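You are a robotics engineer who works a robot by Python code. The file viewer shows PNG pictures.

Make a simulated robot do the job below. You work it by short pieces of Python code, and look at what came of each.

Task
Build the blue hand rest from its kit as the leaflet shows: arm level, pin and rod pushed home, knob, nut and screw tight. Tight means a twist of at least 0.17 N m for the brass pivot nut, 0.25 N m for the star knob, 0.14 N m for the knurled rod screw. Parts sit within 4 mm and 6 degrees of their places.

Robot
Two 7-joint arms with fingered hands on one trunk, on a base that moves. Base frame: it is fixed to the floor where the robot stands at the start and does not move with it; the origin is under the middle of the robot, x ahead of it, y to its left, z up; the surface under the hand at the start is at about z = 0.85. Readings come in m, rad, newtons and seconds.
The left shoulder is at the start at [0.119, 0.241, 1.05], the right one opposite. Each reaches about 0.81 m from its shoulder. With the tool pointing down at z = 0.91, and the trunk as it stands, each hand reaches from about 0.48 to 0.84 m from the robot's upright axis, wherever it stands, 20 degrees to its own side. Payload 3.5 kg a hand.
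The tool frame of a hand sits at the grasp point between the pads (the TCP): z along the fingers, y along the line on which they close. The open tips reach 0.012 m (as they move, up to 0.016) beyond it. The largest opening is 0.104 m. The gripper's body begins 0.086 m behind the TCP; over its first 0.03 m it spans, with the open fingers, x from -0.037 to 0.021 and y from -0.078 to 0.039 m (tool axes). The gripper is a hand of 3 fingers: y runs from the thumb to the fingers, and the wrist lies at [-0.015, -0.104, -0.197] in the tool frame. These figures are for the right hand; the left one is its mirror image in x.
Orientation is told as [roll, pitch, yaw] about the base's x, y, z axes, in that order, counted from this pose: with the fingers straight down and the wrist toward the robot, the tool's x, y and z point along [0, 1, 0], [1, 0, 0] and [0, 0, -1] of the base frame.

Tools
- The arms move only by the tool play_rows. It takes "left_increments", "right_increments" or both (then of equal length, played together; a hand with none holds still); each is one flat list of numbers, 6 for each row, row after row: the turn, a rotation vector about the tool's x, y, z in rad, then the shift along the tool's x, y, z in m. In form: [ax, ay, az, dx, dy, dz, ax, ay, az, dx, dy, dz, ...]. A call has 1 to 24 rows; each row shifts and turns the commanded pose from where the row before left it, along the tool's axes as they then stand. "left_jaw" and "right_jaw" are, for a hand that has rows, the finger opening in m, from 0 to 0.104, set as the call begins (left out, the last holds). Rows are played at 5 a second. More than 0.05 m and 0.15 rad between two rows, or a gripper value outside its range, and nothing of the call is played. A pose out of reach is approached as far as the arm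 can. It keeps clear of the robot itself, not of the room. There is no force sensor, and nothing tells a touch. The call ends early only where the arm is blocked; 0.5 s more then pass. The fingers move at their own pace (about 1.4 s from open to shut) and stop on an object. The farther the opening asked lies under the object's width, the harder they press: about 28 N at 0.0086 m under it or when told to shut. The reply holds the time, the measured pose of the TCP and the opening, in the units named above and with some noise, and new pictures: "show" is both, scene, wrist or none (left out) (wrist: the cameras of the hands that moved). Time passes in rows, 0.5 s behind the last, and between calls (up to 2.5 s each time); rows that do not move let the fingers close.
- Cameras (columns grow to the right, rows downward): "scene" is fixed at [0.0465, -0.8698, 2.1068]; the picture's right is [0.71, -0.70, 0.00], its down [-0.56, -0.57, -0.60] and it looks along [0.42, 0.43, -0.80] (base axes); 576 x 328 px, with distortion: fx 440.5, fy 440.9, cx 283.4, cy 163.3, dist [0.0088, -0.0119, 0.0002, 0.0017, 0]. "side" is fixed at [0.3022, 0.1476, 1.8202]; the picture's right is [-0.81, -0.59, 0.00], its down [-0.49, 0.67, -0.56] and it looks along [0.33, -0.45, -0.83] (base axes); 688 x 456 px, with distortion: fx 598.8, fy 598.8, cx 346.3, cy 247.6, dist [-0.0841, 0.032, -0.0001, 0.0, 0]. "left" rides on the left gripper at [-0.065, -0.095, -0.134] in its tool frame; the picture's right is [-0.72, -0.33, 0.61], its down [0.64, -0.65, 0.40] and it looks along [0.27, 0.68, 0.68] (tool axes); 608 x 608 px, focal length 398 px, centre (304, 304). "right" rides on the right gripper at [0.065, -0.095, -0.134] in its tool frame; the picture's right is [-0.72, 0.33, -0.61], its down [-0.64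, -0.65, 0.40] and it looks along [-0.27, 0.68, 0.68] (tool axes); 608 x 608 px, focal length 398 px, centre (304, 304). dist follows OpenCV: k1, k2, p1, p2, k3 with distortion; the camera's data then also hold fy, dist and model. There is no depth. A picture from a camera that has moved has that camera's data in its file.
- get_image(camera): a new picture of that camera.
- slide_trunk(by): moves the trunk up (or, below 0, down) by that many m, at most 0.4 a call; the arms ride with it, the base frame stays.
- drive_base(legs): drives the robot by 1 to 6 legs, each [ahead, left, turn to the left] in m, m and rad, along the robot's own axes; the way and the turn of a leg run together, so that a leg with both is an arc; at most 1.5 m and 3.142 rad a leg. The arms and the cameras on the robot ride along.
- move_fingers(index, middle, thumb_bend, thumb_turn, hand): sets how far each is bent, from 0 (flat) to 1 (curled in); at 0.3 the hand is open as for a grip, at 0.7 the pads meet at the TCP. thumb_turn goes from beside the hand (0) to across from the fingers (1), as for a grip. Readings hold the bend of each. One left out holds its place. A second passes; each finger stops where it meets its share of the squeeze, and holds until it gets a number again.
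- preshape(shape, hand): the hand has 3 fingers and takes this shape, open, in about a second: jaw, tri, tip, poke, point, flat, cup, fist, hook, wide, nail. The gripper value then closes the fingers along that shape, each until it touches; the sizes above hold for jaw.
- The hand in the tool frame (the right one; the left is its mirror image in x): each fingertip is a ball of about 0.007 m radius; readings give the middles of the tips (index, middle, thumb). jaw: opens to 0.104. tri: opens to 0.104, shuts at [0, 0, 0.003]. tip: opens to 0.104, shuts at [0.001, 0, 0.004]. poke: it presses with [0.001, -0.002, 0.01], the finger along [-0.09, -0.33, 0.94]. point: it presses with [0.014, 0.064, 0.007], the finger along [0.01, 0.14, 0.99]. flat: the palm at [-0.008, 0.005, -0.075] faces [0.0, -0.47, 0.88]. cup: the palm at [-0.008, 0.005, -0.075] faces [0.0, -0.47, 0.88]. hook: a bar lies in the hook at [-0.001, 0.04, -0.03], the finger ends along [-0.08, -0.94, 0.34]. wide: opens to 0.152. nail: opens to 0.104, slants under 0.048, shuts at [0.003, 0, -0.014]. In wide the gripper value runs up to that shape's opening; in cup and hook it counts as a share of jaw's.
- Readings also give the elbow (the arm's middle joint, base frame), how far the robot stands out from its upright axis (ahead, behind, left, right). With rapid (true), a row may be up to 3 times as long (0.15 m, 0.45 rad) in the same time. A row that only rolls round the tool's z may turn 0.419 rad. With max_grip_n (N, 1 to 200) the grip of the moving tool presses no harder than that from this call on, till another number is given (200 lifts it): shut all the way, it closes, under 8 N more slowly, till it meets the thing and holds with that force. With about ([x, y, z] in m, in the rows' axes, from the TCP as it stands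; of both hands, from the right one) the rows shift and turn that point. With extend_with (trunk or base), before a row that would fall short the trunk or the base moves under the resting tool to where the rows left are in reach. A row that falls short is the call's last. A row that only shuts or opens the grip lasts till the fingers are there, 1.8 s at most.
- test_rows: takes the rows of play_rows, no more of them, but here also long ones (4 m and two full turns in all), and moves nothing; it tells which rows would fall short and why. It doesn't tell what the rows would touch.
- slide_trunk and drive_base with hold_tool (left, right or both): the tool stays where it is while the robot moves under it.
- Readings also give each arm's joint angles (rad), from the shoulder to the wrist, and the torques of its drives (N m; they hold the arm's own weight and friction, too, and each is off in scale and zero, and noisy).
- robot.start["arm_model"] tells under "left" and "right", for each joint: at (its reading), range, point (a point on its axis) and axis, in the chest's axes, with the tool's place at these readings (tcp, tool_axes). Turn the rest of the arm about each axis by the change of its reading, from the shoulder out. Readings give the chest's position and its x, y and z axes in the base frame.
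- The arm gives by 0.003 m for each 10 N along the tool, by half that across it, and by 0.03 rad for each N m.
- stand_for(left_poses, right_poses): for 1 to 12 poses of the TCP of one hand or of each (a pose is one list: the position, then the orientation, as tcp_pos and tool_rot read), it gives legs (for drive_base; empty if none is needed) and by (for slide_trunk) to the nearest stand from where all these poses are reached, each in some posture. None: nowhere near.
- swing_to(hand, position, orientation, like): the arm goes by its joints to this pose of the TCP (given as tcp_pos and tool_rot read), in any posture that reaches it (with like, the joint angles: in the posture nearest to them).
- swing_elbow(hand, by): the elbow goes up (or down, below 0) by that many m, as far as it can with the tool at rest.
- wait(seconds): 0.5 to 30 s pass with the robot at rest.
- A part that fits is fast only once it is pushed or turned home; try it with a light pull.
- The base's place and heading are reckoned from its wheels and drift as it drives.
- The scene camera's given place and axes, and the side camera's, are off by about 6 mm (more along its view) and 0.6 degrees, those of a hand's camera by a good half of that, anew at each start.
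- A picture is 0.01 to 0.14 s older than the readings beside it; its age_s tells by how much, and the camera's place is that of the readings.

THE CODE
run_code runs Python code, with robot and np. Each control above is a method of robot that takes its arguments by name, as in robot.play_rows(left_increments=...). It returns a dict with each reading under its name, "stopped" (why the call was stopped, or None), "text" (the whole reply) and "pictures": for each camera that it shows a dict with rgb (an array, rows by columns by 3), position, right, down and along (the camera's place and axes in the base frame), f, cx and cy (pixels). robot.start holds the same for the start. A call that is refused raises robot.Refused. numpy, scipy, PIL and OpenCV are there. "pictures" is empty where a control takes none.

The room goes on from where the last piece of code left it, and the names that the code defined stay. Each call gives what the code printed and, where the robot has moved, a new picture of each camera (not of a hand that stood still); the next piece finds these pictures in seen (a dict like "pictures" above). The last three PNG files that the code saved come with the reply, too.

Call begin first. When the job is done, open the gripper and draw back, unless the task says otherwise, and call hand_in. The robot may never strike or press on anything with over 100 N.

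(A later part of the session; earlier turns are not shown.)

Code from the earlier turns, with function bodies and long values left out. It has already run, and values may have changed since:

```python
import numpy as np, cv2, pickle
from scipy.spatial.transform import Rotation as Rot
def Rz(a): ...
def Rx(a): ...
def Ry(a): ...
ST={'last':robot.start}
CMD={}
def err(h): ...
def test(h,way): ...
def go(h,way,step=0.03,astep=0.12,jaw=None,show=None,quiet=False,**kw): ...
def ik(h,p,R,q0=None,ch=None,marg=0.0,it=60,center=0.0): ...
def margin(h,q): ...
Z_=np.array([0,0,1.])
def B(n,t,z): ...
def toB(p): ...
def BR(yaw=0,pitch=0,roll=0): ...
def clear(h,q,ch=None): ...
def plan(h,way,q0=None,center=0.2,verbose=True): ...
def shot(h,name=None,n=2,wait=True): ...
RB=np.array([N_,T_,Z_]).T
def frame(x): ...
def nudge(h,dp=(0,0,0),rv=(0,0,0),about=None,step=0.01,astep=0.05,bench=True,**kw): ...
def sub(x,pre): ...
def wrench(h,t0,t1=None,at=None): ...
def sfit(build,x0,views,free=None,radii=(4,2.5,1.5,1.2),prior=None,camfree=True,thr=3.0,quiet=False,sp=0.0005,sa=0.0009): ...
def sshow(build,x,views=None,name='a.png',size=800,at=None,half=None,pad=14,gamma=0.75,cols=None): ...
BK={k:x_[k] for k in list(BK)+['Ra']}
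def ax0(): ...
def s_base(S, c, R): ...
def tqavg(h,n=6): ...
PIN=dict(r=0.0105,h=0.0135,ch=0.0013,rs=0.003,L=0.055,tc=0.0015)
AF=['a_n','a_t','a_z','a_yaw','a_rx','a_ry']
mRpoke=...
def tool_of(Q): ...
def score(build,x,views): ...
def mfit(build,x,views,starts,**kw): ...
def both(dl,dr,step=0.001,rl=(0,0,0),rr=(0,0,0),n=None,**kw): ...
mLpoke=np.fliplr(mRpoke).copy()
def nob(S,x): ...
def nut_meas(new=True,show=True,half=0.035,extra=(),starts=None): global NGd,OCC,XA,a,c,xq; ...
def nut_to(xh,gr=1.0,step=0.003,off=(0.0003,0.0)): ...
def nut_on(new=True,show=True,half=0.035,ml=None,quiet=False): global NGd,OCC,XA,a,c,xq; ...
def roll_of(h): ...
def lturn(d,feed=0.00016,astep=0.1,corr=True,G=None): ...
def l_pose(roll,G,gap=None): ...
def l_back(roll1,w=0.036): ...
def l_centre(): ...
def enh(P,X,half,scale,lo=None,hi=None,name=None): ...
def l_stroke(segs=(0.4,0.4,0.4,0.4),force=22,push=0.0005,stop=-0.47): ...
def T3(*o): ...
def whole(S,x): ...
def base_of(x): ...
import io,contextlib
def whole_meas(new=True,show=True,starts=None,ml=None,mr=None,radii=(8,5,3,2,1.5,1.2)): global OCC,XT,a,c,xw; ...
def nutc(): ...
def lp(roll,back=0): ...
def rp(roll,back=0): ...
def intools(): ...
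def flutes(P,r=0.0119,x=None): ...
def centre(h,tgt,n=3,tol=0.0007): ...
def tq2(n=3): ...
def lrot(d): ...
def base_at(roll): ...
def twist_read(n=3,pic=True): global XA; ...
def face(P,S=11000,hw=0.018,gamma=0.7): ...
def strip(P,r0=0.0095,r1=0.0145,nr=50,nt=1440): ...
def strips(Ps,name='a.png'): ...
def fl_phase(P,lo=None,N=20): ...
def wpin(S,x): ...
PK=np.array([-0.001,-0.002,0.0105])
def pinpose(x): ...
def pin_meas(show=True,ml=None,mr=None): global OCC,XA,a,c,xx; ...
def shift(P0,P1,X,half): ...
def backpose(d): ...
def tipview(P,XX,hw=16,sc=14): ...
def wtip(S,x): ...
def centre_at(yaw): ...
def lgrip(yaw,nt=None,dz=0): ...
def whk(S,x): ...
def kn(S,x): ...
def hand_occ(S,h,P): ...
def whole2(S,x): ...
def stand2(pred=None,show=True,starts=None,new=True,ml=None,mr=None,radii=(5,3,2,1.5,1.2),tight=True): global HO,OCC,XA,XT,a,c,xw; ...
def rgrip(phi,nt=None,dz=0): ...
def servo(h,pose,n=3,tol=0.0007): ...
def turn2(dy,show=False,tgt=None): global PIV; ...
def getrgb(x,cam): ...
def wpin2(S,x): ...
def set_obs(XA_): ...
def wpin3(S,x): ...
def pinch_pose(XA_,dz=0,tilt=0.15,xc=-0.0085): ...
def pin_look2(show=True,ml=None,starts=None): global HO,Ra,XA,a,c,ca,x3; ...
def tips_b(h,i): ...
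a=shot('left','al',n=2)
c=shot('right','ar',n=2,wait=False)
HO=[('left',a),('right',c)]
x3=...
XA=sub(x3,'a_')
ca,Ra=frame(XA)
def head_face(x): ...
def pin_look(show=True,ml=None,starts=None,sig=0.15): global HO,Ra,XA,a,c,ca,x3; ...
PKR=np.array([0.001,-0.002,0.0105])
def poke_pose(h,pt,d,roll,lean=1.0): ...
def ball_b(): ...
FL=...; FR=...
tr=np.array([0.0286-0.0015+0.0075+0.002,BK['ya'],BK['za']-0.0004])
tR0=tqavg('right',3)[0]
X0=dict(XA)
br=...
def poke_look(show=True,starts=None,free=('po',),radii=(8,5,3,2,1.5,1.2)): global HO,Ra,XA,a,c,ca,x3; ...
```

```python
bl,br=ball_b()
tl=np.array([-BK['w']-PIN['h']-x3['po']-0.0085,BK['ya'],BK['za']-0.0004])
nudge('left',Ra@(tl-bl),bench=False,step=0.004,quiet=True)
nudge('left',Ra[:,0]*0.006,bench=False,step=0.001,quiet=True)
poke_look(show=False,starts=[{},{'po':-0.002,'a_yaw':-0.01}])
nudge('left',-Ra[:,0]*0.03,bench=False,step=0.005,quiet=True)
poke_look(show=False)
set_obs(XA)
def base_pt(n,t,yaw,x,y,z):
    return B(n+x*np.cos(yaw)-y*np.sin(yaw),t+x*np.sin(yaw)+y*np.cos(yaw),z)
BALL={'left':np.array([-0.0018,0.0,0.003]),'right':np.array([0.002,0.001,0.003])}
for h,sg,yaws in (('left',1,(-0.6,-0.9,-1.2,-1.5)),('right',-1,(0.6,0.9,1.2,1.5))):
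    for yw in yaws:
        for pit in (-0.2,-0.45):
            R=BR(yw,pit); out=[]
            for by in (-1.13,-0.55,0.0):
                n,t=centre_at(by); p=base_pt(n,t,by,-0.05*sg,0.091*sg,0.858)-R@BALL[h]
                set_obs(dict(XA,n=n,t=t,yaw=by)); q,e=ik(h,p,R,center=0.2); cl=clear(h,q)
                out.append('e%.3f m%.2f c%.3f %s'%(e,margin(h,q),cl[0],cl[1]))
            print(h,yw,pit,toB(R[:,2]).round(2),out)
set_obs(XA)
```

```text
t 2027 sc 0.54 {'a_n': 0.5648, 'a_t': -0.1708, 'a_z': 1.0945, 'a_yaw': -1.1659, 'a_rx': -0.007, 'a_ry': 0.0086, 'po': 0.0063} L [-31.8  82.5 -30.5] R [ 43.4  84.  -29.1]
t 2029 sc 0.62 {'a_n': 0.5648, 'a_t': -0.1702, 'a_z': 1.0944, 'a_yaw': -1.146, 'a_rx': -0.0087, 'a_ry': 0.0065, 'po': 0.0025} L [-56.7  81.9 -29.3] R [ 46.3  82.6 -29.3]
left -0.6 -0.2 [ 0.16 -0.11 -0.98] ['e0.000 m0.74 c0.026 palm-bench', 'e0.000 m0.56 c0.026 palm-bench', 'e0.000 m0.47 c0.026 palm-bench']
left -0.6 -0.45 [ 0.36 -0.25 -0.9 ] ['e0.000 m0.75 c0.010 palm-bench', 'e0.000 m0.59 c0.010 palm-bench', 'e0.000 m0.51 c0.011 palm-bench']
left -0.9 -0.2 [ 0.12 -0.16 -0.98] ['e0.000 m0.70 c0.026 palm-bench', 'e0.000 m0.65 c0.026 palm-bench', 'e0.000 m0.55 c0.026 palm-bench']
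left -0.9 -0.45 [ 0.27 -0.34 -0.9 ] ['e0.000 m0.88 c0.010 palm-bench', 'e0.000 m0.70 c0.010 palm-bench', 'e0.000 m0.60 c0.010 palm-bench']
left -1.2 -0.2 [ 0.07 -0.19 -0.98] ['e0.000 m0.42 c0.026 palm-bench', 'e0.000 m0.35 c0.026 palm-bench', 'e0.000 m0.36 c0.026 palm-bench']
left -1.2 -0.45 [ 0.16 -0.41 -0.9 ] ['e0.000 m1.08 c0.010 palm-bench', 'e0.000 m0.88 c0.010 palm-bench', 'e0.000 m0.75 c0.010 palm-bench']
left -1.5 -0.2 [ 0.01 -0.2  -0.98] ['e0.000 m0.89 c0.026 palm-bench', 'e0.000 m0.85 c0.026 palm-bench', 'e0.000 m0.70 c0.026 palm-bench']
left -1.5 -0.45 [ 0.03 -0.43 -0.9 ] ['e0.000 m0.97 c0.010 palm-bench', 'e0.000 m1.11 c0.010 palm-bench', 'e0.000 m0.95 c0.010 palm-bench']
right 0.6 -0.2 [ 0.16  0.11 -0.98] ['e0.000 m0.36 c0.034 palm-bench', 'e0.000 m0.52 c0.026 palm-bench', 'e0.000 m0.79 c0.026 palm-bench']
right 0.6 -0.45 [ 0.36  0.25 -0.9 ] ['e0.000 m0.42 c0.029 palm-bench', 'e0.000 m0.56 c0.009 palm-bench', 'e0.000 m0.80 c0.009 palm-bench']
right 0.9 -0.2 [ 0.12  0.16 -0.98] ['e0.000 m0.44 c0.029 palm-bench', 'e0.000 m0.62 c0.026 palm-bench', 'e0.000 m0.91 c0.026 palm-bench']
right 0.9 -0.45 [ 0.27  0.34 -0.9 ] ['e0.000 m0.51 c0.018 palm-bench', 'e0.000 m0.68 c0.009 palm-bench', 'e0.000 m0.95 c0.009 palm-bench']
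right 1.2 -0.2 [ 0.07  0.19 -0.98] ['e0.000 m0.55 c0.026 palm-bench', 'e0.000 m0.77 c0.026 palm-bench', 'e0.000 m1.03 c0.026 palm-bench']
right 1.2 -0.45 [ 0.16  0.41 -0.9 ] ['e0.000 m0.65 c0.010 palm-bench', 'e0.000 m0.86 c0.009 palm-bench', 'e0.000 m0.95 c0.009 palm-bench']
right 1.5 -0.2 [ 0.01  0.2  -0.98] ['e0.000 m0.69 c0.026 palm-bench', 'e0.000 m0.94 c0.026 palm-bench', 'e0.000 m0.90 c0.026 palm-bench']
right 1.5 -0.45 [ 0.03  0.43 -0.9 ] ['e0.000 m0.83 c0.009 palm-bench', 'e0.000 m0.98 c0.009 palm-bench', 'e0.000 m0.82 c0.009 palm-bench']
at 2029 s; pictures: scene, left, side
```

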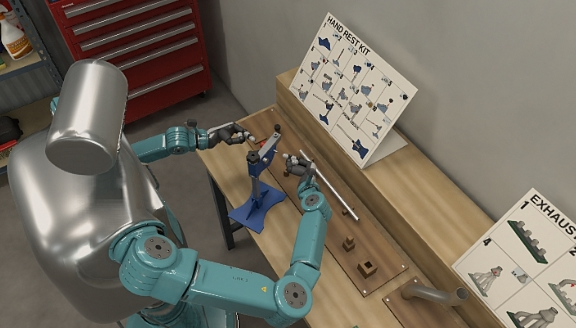

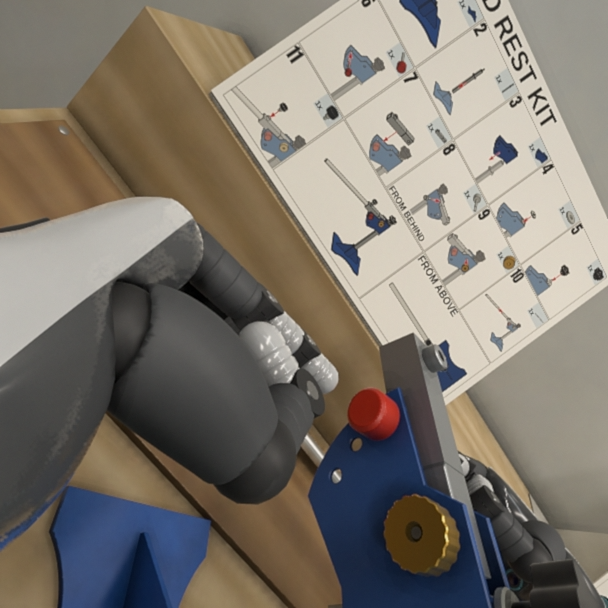

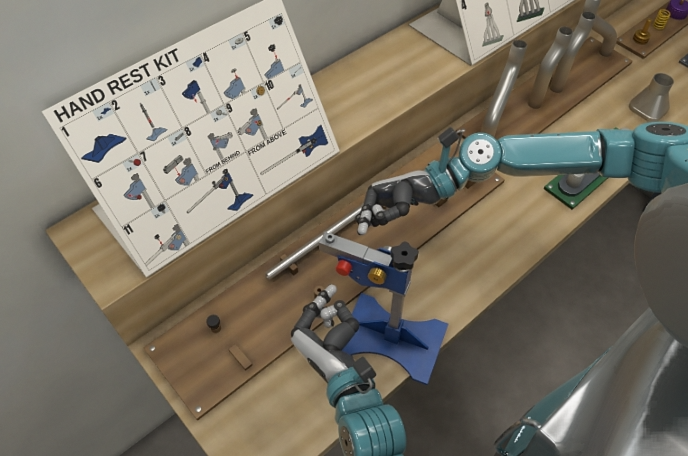

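```python
def push_pin(Fmax=12,nmax=6):
    global X0
    bl,br=ball_b()
    tl=np.array([-BK['w']-PIN['h']-x3['po']-0.007-0.004,BK['ya'],BK['za']-0.0004]); tr=np.array([BK['w']+0.007+0.004,0.067,-0.030])
    both(Ra@((tl-bl)*[0,1,1]),Ra@((tr-br)*[0,1,1]),step=0.004)
    both(Ra@((tl-bl)*[1,0,0]),Ra@((tr-br)*[1,0,0]),step=0.004)
    poke_look(show=False); bl,br=ball_b()
    tl[0]+=0.002; tr[0]-=0.002
    both(Ra@(tl-bl)*0.9,Ra@(tr-br)*0.9,step=0.001)
    tL0,tR0,_,_=tq2(2)
    poke_look(show=False); X0=dict(XA)
    for k in range(nmax):
        c0_,R0_=frame(X0); drift=R0_[:,0]@((ca+Ra@[0,0.075,-0.03])-(c0_+R0_@[0,0.075,-0.03]))
        b=np.clip(-drift*0.7,-0.001,0.001)
        both(Ra[:,0]*(0.0018+b),Ra[:,0]*(-0.0018+b),step=0.0009)
        poke_look(show=False); bl,br=ball_b()
        FL=wrench('left',tL0); FR=wrench('right',tR0); xbb=toB(Ra[:,0])
        print('    drift %.1f'%(drift*1000),'balls',(bl*1000).round(1),(br*1000).round(1),'F %.1f %.1f'%(FL[:3]@xbb,FR[:3]@xbb))
        if abs(XA['yaw']-X0['yaw'])>0.06 or abs(XA['ry'])>0.02 or np.abs(bl[1:]-tl[1:]).max()>0.005 or np.abs(br[1:]-tr[1:]).max()>0.006 or score(wpin3,x3,sfit.views)<0.4: print('abort'); break
        if (FL[:3]@xbb-FR[:3]@xbb)/2>Fmax: break
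    both(-Ra[:,0]*0.010,Ra[:,0]*0.010,step=0.002)
    both(-Ra[:,0]*0.018,Ra[:,0]*0.022,step=0.005)
    poke_look()
push_pin(11)
```

```text
t 2033 sc 0.60 {'a_n': 0.5647, 'a_t': -0.1702, 'a_z': 1.0946, 'a_yaw': -1.1436, 'a_rx': -0.009, 'a_ry': 0.0045, 'po': 0.0022} L [-33.9  83.  -29.5] R [ 16.4  65.7 -29.2]
t 2036 sc 0.58 {'a_n': 0.5653, 'a_t': -0.17, 'a_z': 1.0944, 'a_yaw': -1.1456, 'a_rx': -0.0101, 'a_ry': 0.0023, 'po': 0.0022} L [-32.3  81.4 -29.2] R [ 15.5  65.9 -30. ]
t 2037 sc 0.59 {'a_n': 0.5649, 'a_t': -0.1698, 'a_z': 1.0945, 'a_yaw': -1.1443, 'a_rx': -0.0101, 'a_ry': 0.0003, 'po': 0.0015} L [-31.2  80.9 -30.5] R [ 15.1  66.1 -30.7]
    drift 0.0 balls [-38.9  81.5 -30. ] [ 23.5  65.4 -30.2] F 4.4 -3.2
t 2040 sc 0.63 {'a_n': 0.5647, 'a_t': -0.1684, 'a_z': 1.0946, 'a_yaw': -1.1528, 'a_rx': -0.0109, 'a_ry': -0.0002, 'po': 0.0015} L [-30.5  80.1 -29.6] R [ 15.5  65.9 -30.8]
    drift -0.3 balls [-38.1  80.4 -28. ] [ 22.4  67.6 -30.8] F 6.8 -7.5
t 2042 sc 0.61 {'a_n': 0.5637, 'a_t': -0.1693, 'a_z': 1.0946, 'a_yaw': -1.1665, 'a_rx': -0.0077, 'a_ry': -0.0003, 'po': 0.0014} L [-30.4  81.3 -30.4] R [ 15.6  66.9 -31.7]
    drift -1.1 balls [-37.9  82.  -30.2] [ 23.1  68.  -31.6] F 11.3 -10.3
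t 2047 sc 0.60 {'a_n': 0.5638, 'a_t': -0.1691, 'a_z': 1.0945, 'a_yaw': -1.1642, 'a_rx': -0.0067, 'a_ry': -0.0004, 'po': 0.0014} L [-30.1  81.9 -30.7] R [ 15.2  67.2 -31.7]
    drift 0.3 balls [-37.6  82.5 -30.3] [ 22.8  68.2 -31.6] F 12.8 -13.8
t 2054 sc 0.66 {'a_n': 0.5654, 'a_t': -0.1695, 'a_z': 1.0946, 'a_yaw': -1.1613, 'a_rx': -0.0077, 'a_ry': 0.0026, 'po': 0.0017} L [-53.6  81.3 -29.6] R [ 40.8  65.8 -31.2]
at 2054 s; pictures: scene, right, left, side, a.png
```

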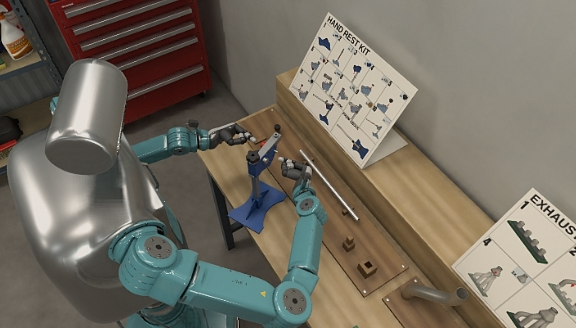

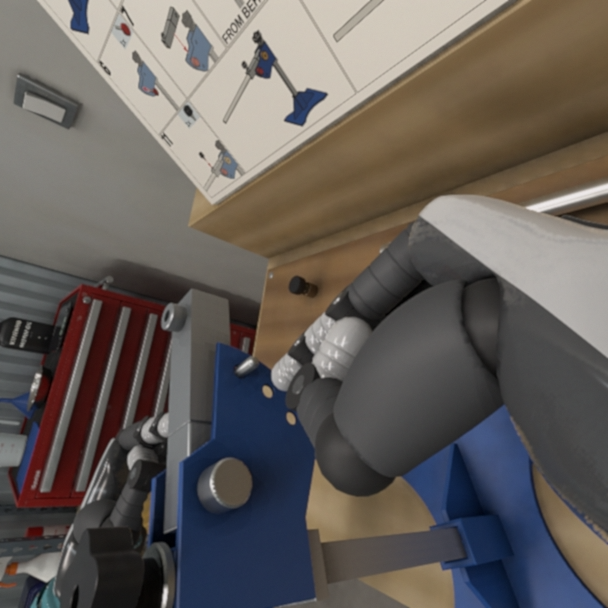

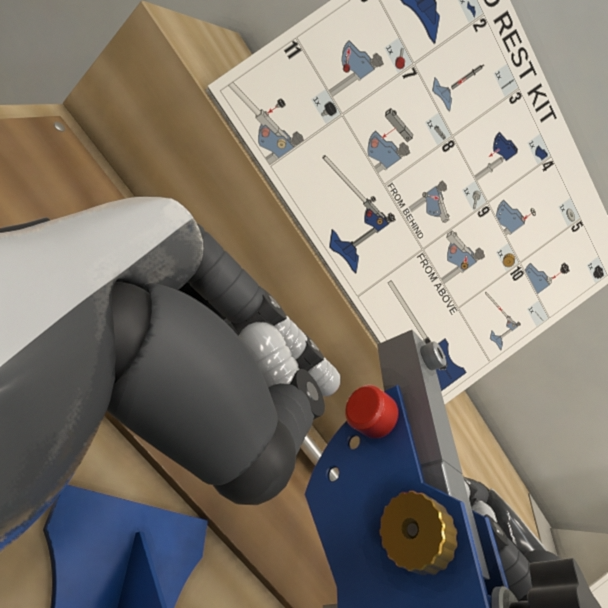

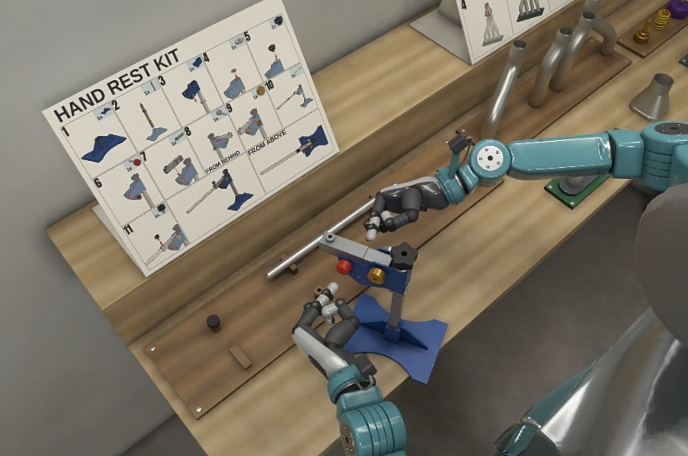

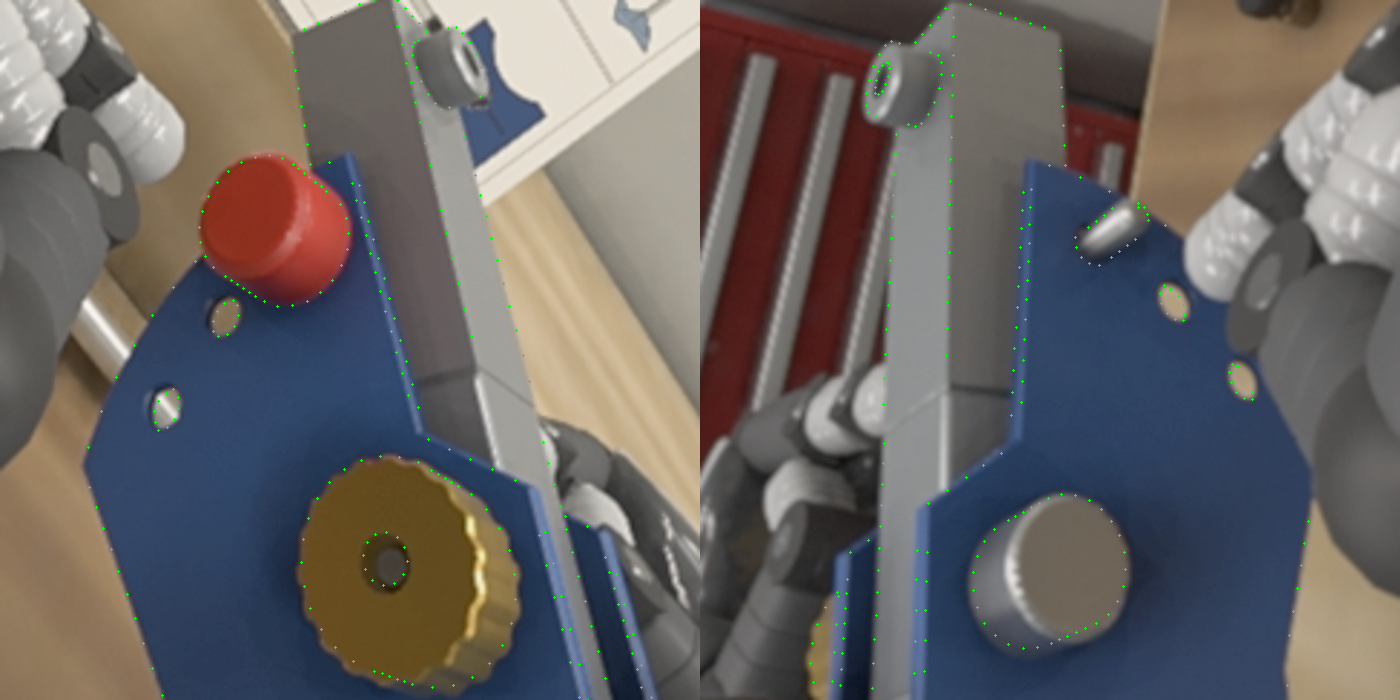

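```python
set_obs(XA); xb=Ra[:,0]
RLb=BR(-1.5,-0.3); RRb=BR(1.5,-0.3)
def half(R1,R2,f=0.5): return Rot.from_rotvec(f*Rot.from_matrix(R2@R1.T).as_rotvec()).as_matrix()@R1
bn0,bt0,by0=0.5625,-0.172,-1.12
pL,RL_=CMD['left']; pR,RR_=CMD['right']
fL=base_pt(bn0,bt0,by0,-0.048,0.105,0.885); fR=base_pt(bn0,bt0,by0,0.048,-0.105,0.885)
wayL=[(pL-xb*0.03,RL_),(B(0.61,-0.035,0.97),half(RL_,RLb)),(B(0.63,-0.06,0.92),RLb),(fL-RLb@BALL['left'],RLb)]
wayR=[(pR+xb*0.06,RR_),(B(0.60,-0.30,1.0),half(RR_,RRb)),(B(0.50,-0.29,0.93),RRb),(fR-RRb@BALL['right'],RRb)]
plan('left',wayL); plan('right',wayR)
print(test('left',wayL)['text'][:300]); print(test('right',wayR)['text'][:300])
```

```text
plan [ 0.602 -0.057  1.061] clear 0.090 palm-brk margin 0.25 err 0.0000 [-0.19  0.25 -0.23  2.26  0.19 -0.55  1.81]
 plan [ 0.61  -0.035  0.97 ] clear 0.078 palm-bench margin 0.34 err 0.0000 [ 0.79  0.98 -1.38  1.6   0.31  0.47  1.51]
 plan [ 0.63 -0.06  0.92] clear 0.077 palm-bench margin 0.97 err 0.0000 [ 1.12  0.71 -1.49  1.37 -0.92  0.76  1.76]
 plan [ 0.638 -0.082  0.888] clear 0.047 palm-bench margin 1.00 err 0.0000 [ 1.04  0.6  -1.43  1.23 -0.96  0.77  1.72]
 plan [ 0.67  -0.244  1.061] clear 0.084 palm-brk margin 0.93 err 0.0000 [ 0.67  0.57 -0.62  1.45  1.83 -0.92  0.81]
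 plan [ 0.6 -0.3  1. ] clear 0.106 wrist-hold margin 0.72 err 0.0000 [ 0.55  0.56 -0.41  1.45  1.77 -1.28 -0.27]
 plan [ 0.5  -0.29  0.93] clear 0.089 palm-bench margin 0.55 err 0.0000 [ 0.32  0.79 -0.61  1.96  1.54 -1.04 -0.99]
 plan [ 0.491 -0.263  0.888] clear 0.047 palm-bench margin 0.59 err 0.0000 [ 0.3   0.72 -0.7   1.88  1.46 -0.96 -1.03]
Traceback (most recent call last):
  File "code319", line 10, in <module>
    print(test('left',wayL)['text'][:300]); print(test('right',wayR)['text'][:300])
          ~~~~~~~~~~~~~~~~~^^^^^^^^
TypeError: string indices must be integers, not 'str'
at 2054 s; pictures: scene, side
```

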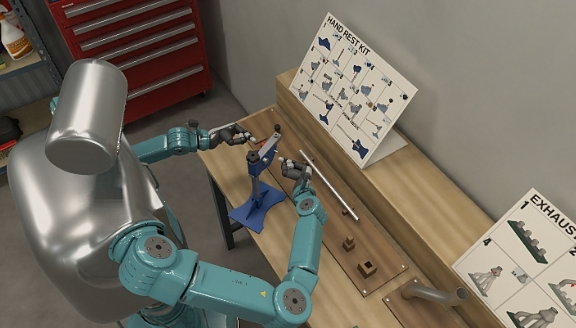

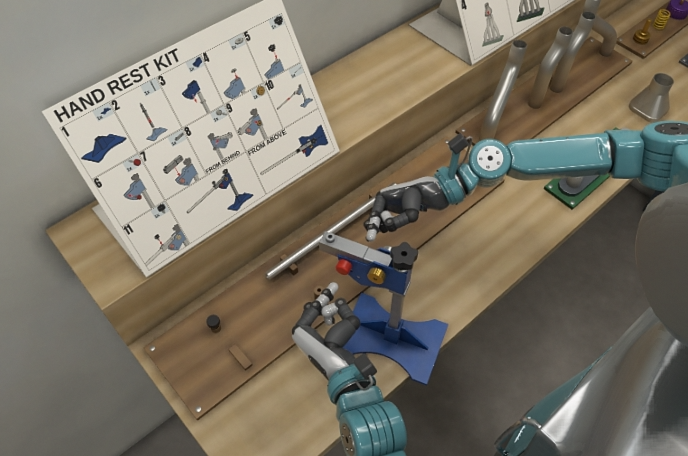

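```python
wayL=[(pL-xb*0.04+Z_*0.02,RL_),(B(0.61,-0.02,1.10),half(RL_,RLb)),(B(0.63,-0.02,1.05),RLb),(B(0.635,-0.04,0.93),RLb),(fL-RLb@BALL['left'],RLb)]
plan('left',wayL)
print(test('left',wayL)[:400]); print(test('right',wayR)[:400])
```

```text
plan [ 0.598 -0.048  1.081] clear 0.101 palm-brk margin 0.18 err 0.0000 [-0.19  0.27 -0.2   2.33  0.22 -0.62  1.82]
 plan [ 0.61 -0.02  1.1 ] clear 0.109 palm-brk margin 0.23 err 0.0000 [ 1.21  1.21 -1.59  1.92  0.34  0.33  1.74]
 plan [ 0.63 -0.02  1.05] clear 0.108 palm-brk margin 0.67 err 0.0000 [ 1.4   0.91 -1.52  1.6  -0.86  0.89  1.96]
 plan [ 0.635 -0.04   0.93 ] clear 0.087 palm-brk margin 0.97 err 0.0000 [ 1.09  0.74 -1.4   1.36 -0.95  0.83  1.76]
 plan [ 0.638 -0.082  0.888] clear 0.047 palm-bench margin 0.99 err 0.0000 [ 1.01  0.59 -1.37  1.23 -1.01  0.8   1.74]
every row is in reach
left fingertips at the last pose, as now bent (base frame): [[0.604, -0.211, 0.886], [0.617, -0.195, 0.933], [0.602, -0.195, 0.928]]
every row is in reach
right fingertips at the last pose, as now bent (base frame): [[0.42, -0.357, 0.885], [0.426, -0.378, 0.932], [0.412, -0.371, 0.926]]
at 2054 s; pictures: scene, side
```

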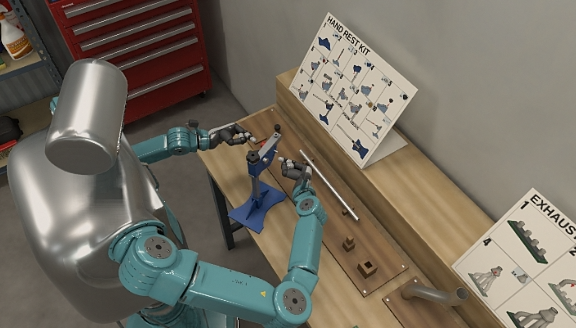

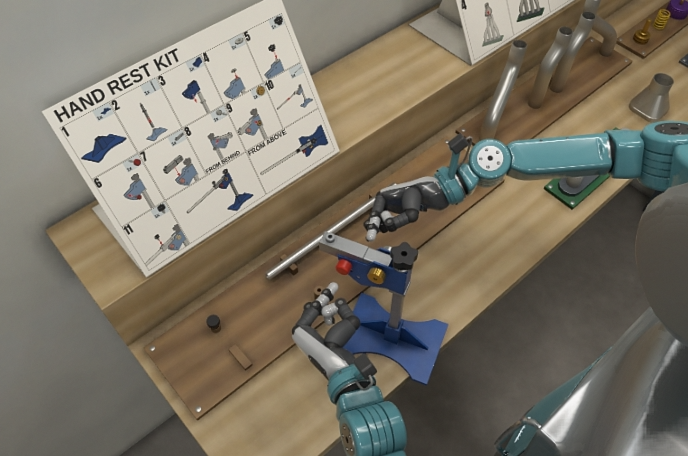

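```python
go('right',wayR,step=0.015,astep=0.1)
go('left',wayL[:3],step=0.012,astep=0.08)
print(clear('left',np.array(ST['last']['left_joint angles'])),clear('right',np.array(ST['last']['right_joint angles'])))
go('left',wayL[3:],step=0.012,astep=0.08)
print(clear('left',np.array(ST['last']['left_joint angles'])))
def bmod(S,x):
    R=RB@Rz(x['yaw'])@Rx(x['rx'])@Ry(x['ry']); c0=B(x['n'],x['t'],x['z'])+R@np.array([0,0,0.0566])
    s_base(S,c0,R)
    if S.vis:
        S.cyl(c0,c0+R[:,2]*0.18,0.014,0,0)
        for h,P in HO:
            p,Rr=P['tool']; S.cyl(p+Rr@np.array([0,0,0.01]),p+Rr@np.array([0,0.03,-0.06]),0.011,0,0); S.cyl(p+Rr@np.array([0,0,-0.03]),p+Rr@np.array([0,-0.04,-0.16]),0.045,0,0) if np.linalg.norm(S.cam-P['position'])>0.02 else None
XBs=dict(n=bn0,t=bt0,z=0.850,yaw=by0,rx=0,ry=0)
def base_look(pred=None,show=True,starts=None,radii=(8,5,3,2,1.5,1.2)):
    global a,c,XBs,HO
    a=shot('left','al',n=1); c=shot('right','ar',n=1,wait=False); a['mask']=mLpoke; c['mask']=mRpoke; HO=[('left',a),('right',c)]
    x=dict(XBs); x.update(pred or {})
    with contextlib.redirect_stdout(io.StringIO()):
        XBs=mfit(bmod,x,[a,c],starts or [{},{'yaw':0.03},{'yaw':-0.03}],free=['n','t','z','yaw','rx','ry'],radii=radii,sp=0.0015,sa=0.003,prior={'z':(0.85,0.0005),'rx':(0,0.005),'ry':(0,0.005)})
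    R=RB@Rz(XBs['yaw']); c0=B(XBs['n'],XBs['t'],XBs['z']); out=[]
    for i,h in enumerate(('left','right')):
        p,Rr=tool_of(sfit.views[i]); out.append(R.T@(p+Rr@np.array(ST['last'][h+'_fingertips'][0])-c0))
    print('t %.0f sc %.2f'%(ST['last']['clock'],score(bmod,XBs,sfit.views)),{k:round(float(v),4) for k,v in XBs.items()},'L',(out[0]*1000).round(1),'R',(out[1]*1000).round(1),'errL',(RB.T@err('left')[0]*1000).round(1),'errR',(RB.T@err('right')[0]*1000).round(1))
    if show: sshow(bmod,XBs,None,'a.png',size=800)
    return out
bl,br=base_look()
```

```text
right t 2060.8 p [ 0.4226 -0.359   0.888 ] rpy [ 0.005 -0.299  1.283] w 0.0 err mm [-1.5  1.7  0.4] mrad [ 0.  5. -3.] q [0.588, 0.874, -1.117, 1.892, 1.627, -0.681, -1.009]
left t 2068.8 p [ 0.6115 -0.1486  1.0508] rpy [ 0.001 -0.296 -1.715] w 0.0001 err mm [-0.   4.1  0.8] mrad [ 4. -2. -2.] q [1.492, 0.918, -1.644, 1.592, -0.775, 0.853, 1.908]
(np.float64(0.11033123886931784), 'palm-brk') (np.float64(0.04641197882471152), 'palm-bench')
left t 2072.5 p [ 0.6069 -0.2114  0.888 ] rpy [ 0.    -0.298 -1.711] w 0.0001 err mm [0.8 3.6 0.1] mrad [ 2. -0.  2.] q [1.157, 0.609, -1.627, 1.237, -0.757, 0.702, 1.623]
(np.float64(0.04771196017737315), 'palm-bench')
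t 2073 sc 0.76 {'n': 0.5614, 't': -0.1719, 'z': 0.8501, 'yaw': -1.1244, 'rx': 0.0014, 'ry': -0.0011} L [-53.1 106.7  35.1] R [  48.8 -105.1   33.3] errL [-0.1  3.7  0. ] errR [-1.6  1.3  0.8]
at 2073 s; pictures: scene, right, left, side, a.png
```

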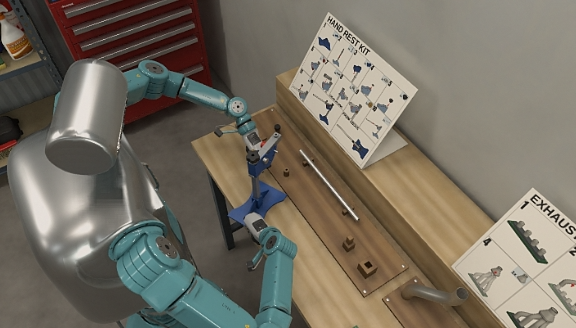

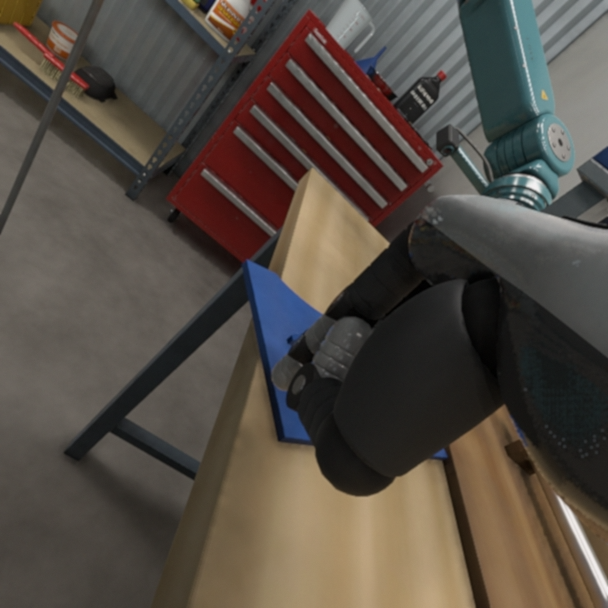

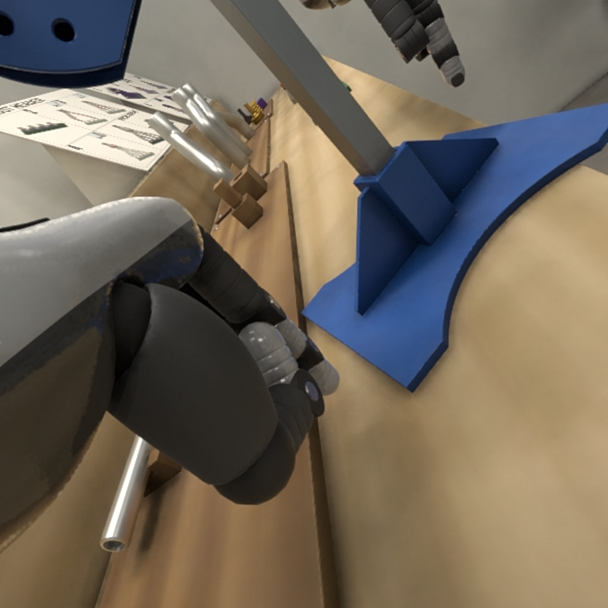

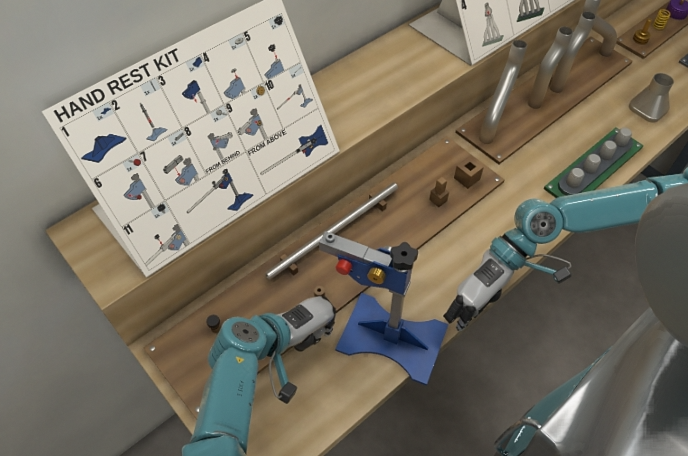

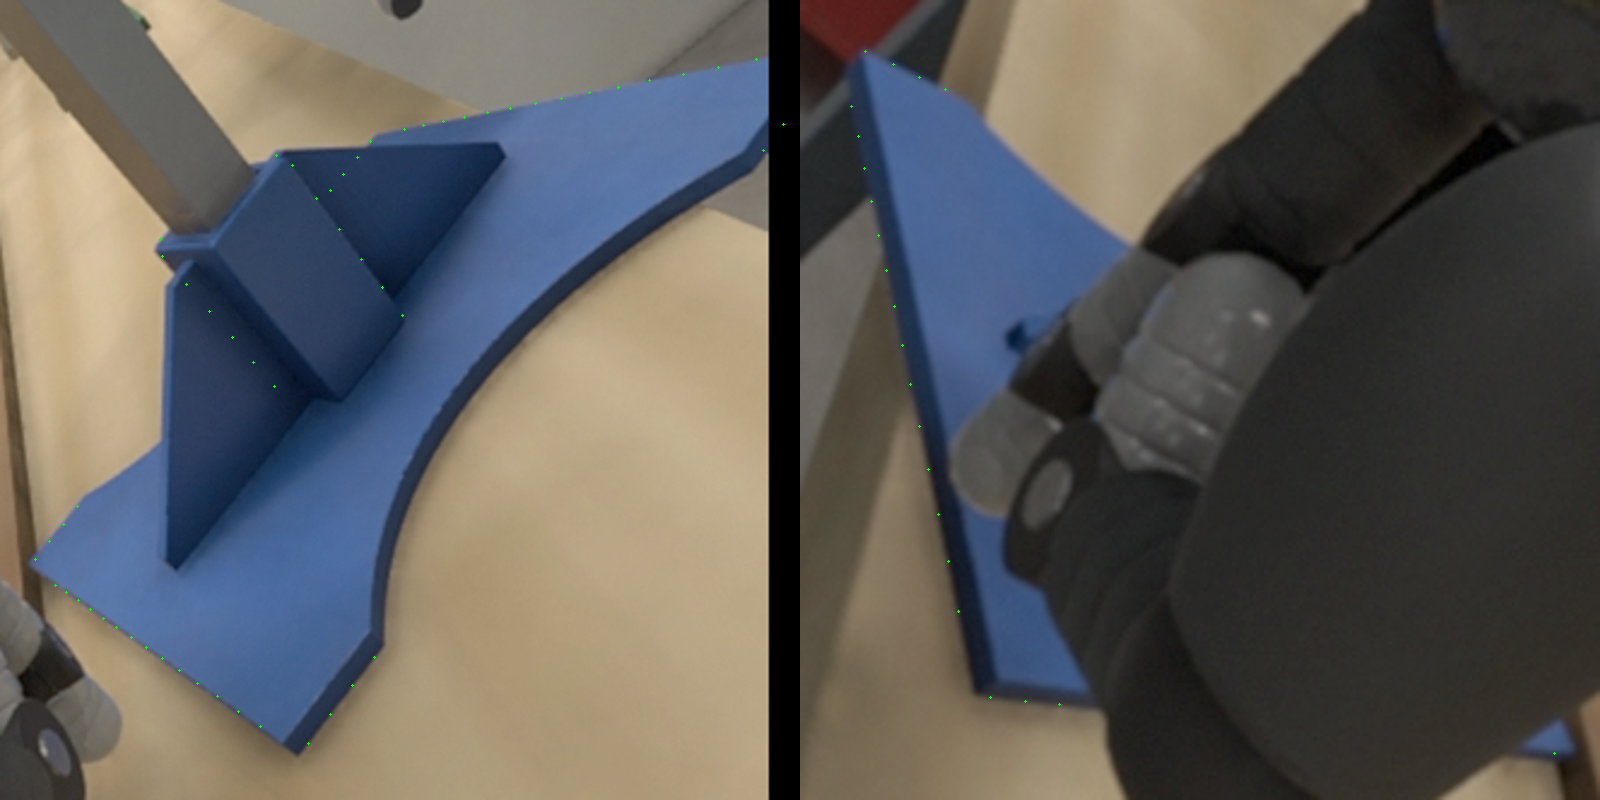

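```python
def bframe(x): return B(x['n'],x['t'],x['z']),RB@Rz(x['yaw'])
cB,RBb=bframe(XBs)
tL=np.array([-0.048,0.097,0.013]); tR=np.array([0.048,-0.097,0.013])
both(RBb@(tL-bl),RBb@(tR-br),step=0.004)
bl,br=base_look(show=False); cB,RBb=bframe(XBs)
tL=np.array([-0.048,0.0935,0.0083]); tR=np.array([0.048,-0.0935,0.0083])
both(RBb@(tL-bl),RBb@(tR-br),step=0.0015)
tL0,tR0,_,_=tq2(2)
bl,br=base_look(show=False)
def bstep(dy,tgt=None,show=False,yc=0.0908):
    global bl,br
    x0=dict(XBs); c0,R0_=bframe(x0)
    y1=x0['yaw']+dy; n1,t1=centre_at(y1) if tgt is None else tgt
    d=np.array([n1-x0['n'],t1-x0['t']]); d*=min(1,0.003/max(np.linalg.norm(d),1e-9))
    x1=dict(x0,n=x0['n']+d[0],t=x0['t']+d[1],yaw=y1); c1,R1_=bframe(x1)
    gl=np.array([bl[0]+np.clip(-0.048-bl[0],-0.002,0.002),yc,bl[2]+np.clip(0.0083-bl[2],-0.001,0.001)*0.6]); gr=np.array([br[0]+np.clip(0.048-br[0],-0.002,0.002),-yc,br[2]+np.clip(0.0083-br[2],-0.001,0.001)*0.6])
    both((c1+R1_@gl)-(c0+R0_@bl),(c1+R1_@gr)-(c0+R0_@br),step=0.002)
    stp=ST['last']['stopped']
    bl,br=base_look(pred=dict(n=x1['n'],t=x1['t'],yaw=y1-0.01),show=show,starts=[{},{'yaw':-0.04},{'yaw':-0.08}])
    FL=wrench('left',tL0)[:3]; FR=wrench('right',tR0)[:3]
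    print('     dyaw %.3f FL'%(XBs['yaw']-x0['yaw']),FL.round(1),'FR',FR.round(1),stp)
    return (not stp) and score(bmod,XBs,sfit.views)>0.5 and np.abs(err('left')[0]).max()<0.009 and np.abs(err('right')[0]).max()<0.009 and max(bl[2],br[2])<0.0112 and bl[1]>0.087 and br[1]<-0.087 and abs(bl[0])<0.058 and abs(br[0])<0.058
ok=bstep(0.06,show=True); print(ok)
```

```text
t 2075 sc 0.75 {'n': 0.5634, 't': -0.1701, 'z': 0.8504, 'yaw': -1.1307, 'rx': 0.0014, 'ry': 0.0012} L [-47.6  95.6  12.4] R [  46.9 -101.3   12.4] errL [-2.   3.4  1.7] errR [-2.8  2.6  1.3]
t 2078 sc 0.78 {'n': 0.5638, 't': -0.1685, 'z': 0.8502, 'yaw': -1.1277, 'rx': 0.0039, 'ry': 0.0002} L [-46.2  93.8   6.6] R [ 51.1 -97.3   8.9] errL [-0.7  3.4 -0.3] errR [-3.5 -0.1  0.1]
t 2081 sc 0.83 {'n': 0.5611, 't': -0.1689, 'z': 0.8503, 'yaw': -1.0948, 'rx': 0.0023, 'ry': -0.0006} L [-47.8  89.3   9.4] R [ 53.1 -92.6  10.5] errL [2.3 5.  1.3] errR [-6.8  1.1  1. ]
     dyaw 0.033 FL [-5.9 -2.  -0.2] FR [ 8.   3.9 -2.2] None
True
at 2081 s; pictures: scene, right, left, side, a.png
```

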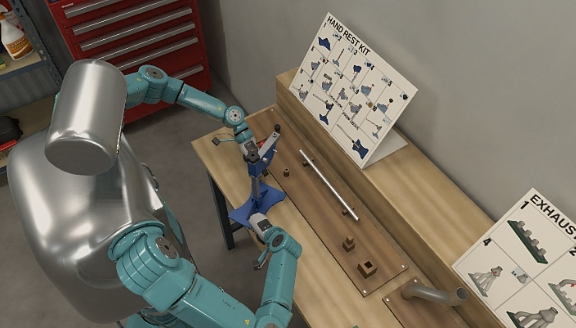

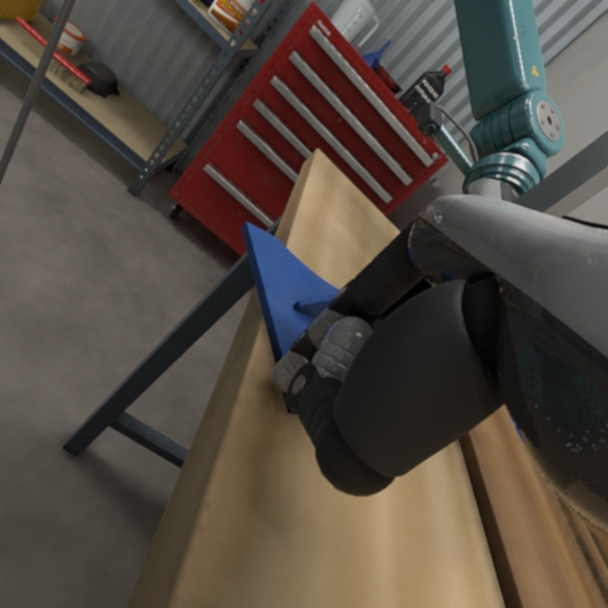

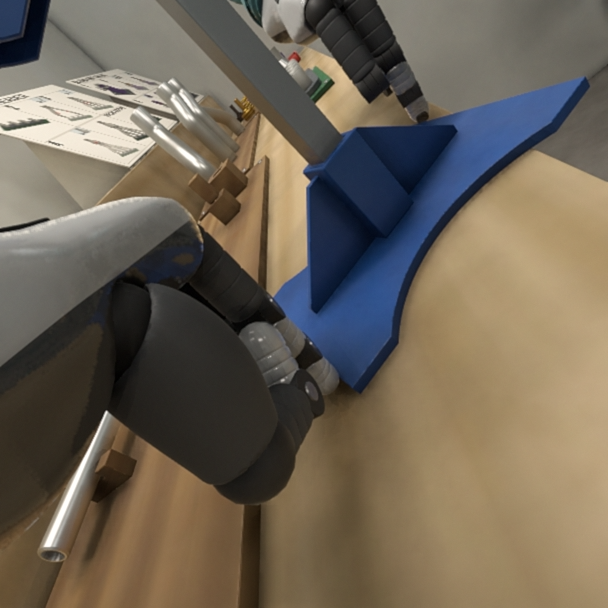

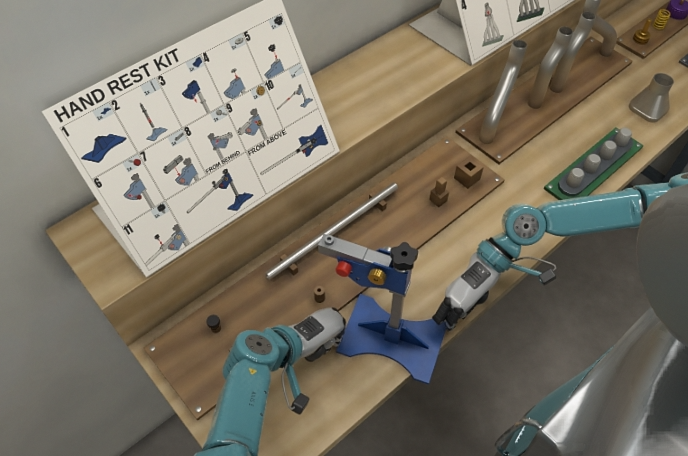

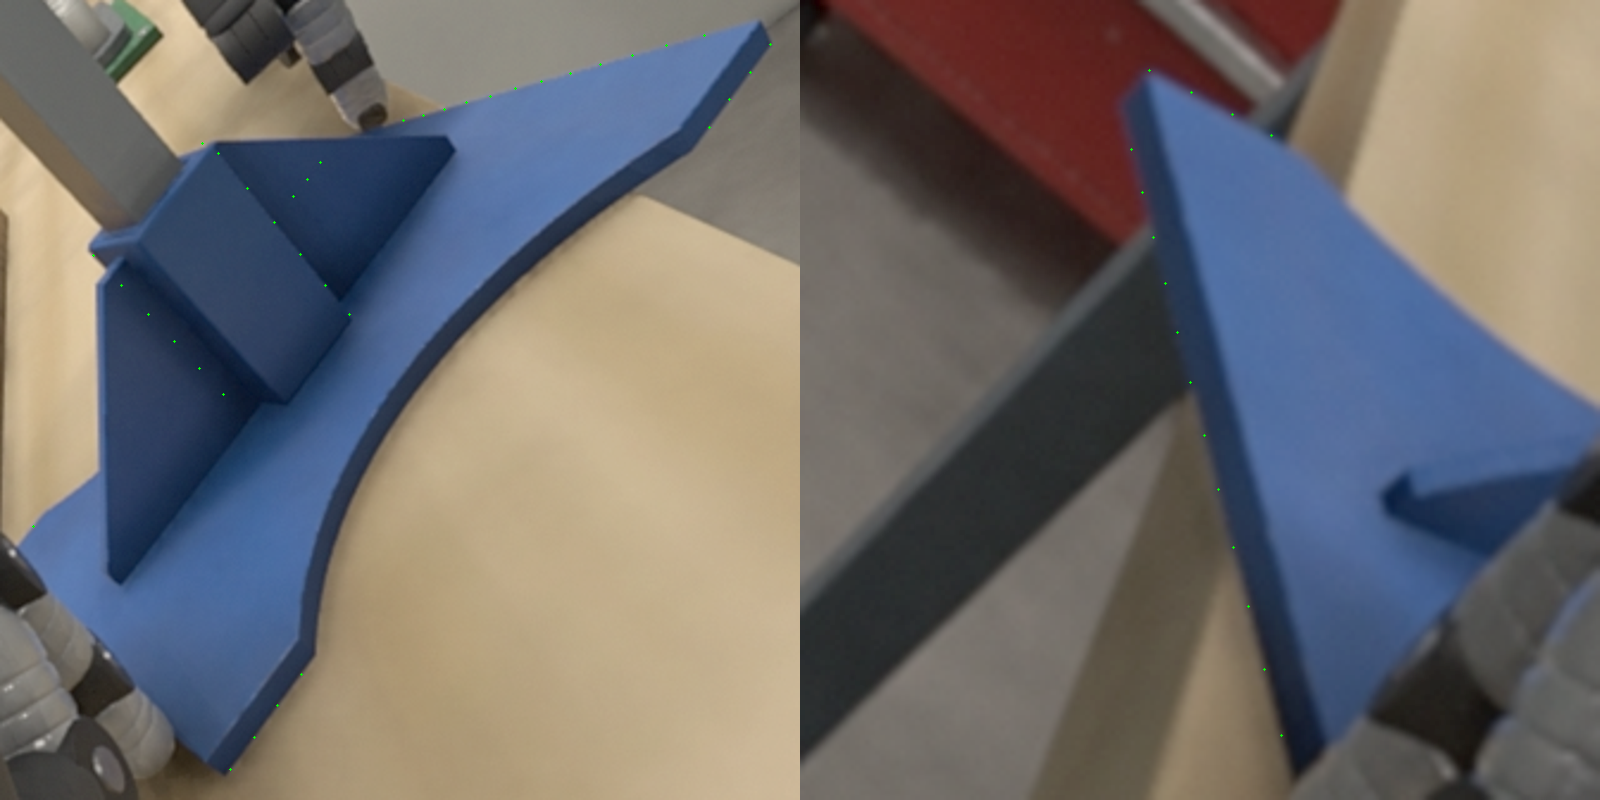

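```python
def bstep(dy,tgt=None,show=False):
    global bl,br,FL,FR
    x0=dict(XBs); c0,R0_=bframe(x0)
    y1=x0['yaw']+dy; n1,t1=centre_at(y1) if tgt is None else tgt
    d=np.array([n1-x0['n'],t1-x0['t']]); d*=min(1,0.003/max(np.linalg.norm(d),1e-9))
    x1=dict(x0,n=x0['n']+d[0],t=x0['t']+d[1],yaw=y1); c1,R1_=bframe(x1)
    f=(np.linalg.norm(FL[:2])+np.linalg.norm(FR[:2]))/2; rl=np.clip((f-7.5)/2*0.0007,-0.0007,0.0015)
    gl=bl+[np.clip(-0.048-bl[0],-0.002,0.002)*0.6,rl,np.clip(0.0083-bl[2],-0.0015,0.001)*0.4]; gr=br+[np.clip(0.048-br[0],-0.002,0.002)*0.6,-rl,np.clip(0.0088-br[2],-0.0015,0.001)*0.4]
    both((c1+R1_@gl)-(c0+R0_@bl),(c1+R1_@gr)-(c0+R0_@br),step=0.002)
    stp=ST['last']['stopped']
    bl,br=base_look(pred=dict(n=x1['n'],t=x1['t'],yaw=y1-0.01),show=show,starts=[{},{'yaw':-0.04},{'yaw':-0.08}])
    FL=wrench('left',tL0)[:3]; FR=wrench('right',tR0)[:3]
    print('     dyaw %.3f FL'%(XBs['yaw']-x0['yaw']),FL.round(1),'FR',FR.round(1),stp)
    return (not stp) and score(bmod,XBs,sfit.views)>0.5 and np.abs(err('left')[0]).max()<0.0105 and np.abs(err('right')[0]).max()<0.0105 and max(bl[2],br[2])<0.0118 and bl[1]>0.086 and br[1]<-0.086 and abs(bl[0])<0.058 and abs(br[0])<0.059 and XBs['yaw']-x0['yaw']>0.2*dy
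FL=np.array([-5.9,-2,0]); FR=np.array([8,3.9,0])
for k in range(4):
    ok=bstep(0.08)
    if not ok: print('stop'); break
sshow(bmod,XBs,None,'a.png',size=700)
```

```text
t 2083 sc 0.79 {'n': 0.5624, 't': -0.1705, 'z': 0.8502, 'yaw': -1.0044, 'rx': -0.0008, 'ry': 0.0012} L [-47.3  91.1   9.9] R [ 56.4 -95.2   9.3] errL [2.2 6.5 1.4] errR [-2.2  2.2  0.3]
     dyaw 0.090 FL [-7.4 -1.3  0.6] FR [ 0.5  1.3 -1.1] None
t 2085 sc 0.72 {'n': 0.5575, 't': -0.1743, 'z': 0.8502, 'yaw': -0.9165, 'rx': -0.0027, 'ry': 0.0014} L [-46.9  91.7   9.9] R [ 53.1 -89.6   8.1] errL [3.6 6.8 3.1] errR [-3.4 -2.1 -0.6]
     dyaw 0.088 FL [-6.1 -4.6 -2.9] FR [ 1.6  4.7 -0.7] None
t 2087 sc 0.56 {'n': 0.5577, 't': -0.1743, 'z': 0.8502, 'yaw': -0.8324, 'rx': 0.0066, 'ry': 0.0043} L [-48.6  91.4   8.7] R [ 53.  -90.6   9.1] errL [3.3 7.6 2.8] errR [-3.4 -1.9 -0.1]
     dyaw 0.084 FL [-6.8 -7.7 -4.5] FR [ 2.2  7.5 -0.6] None
t 2089 sc 0.59 {'n': 0.5571, 't': -0.176, 'z': 0.8503, 'yaw': -0.7275, 'rx': 0.0085, 'ry': 0.0059} L [-43.5  90.1   7.5] R [ 50.  -91.    8.2] errL [2.  7.5 1.9] errR [-4.  -1.  -0.3]
     dyaw 0.105 FL [-6.9 -9.9 -3.7] FR [ 1.1  7.5 -0.4] None
at 2089 s; pictures: scene, right, left, side, a.png
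```

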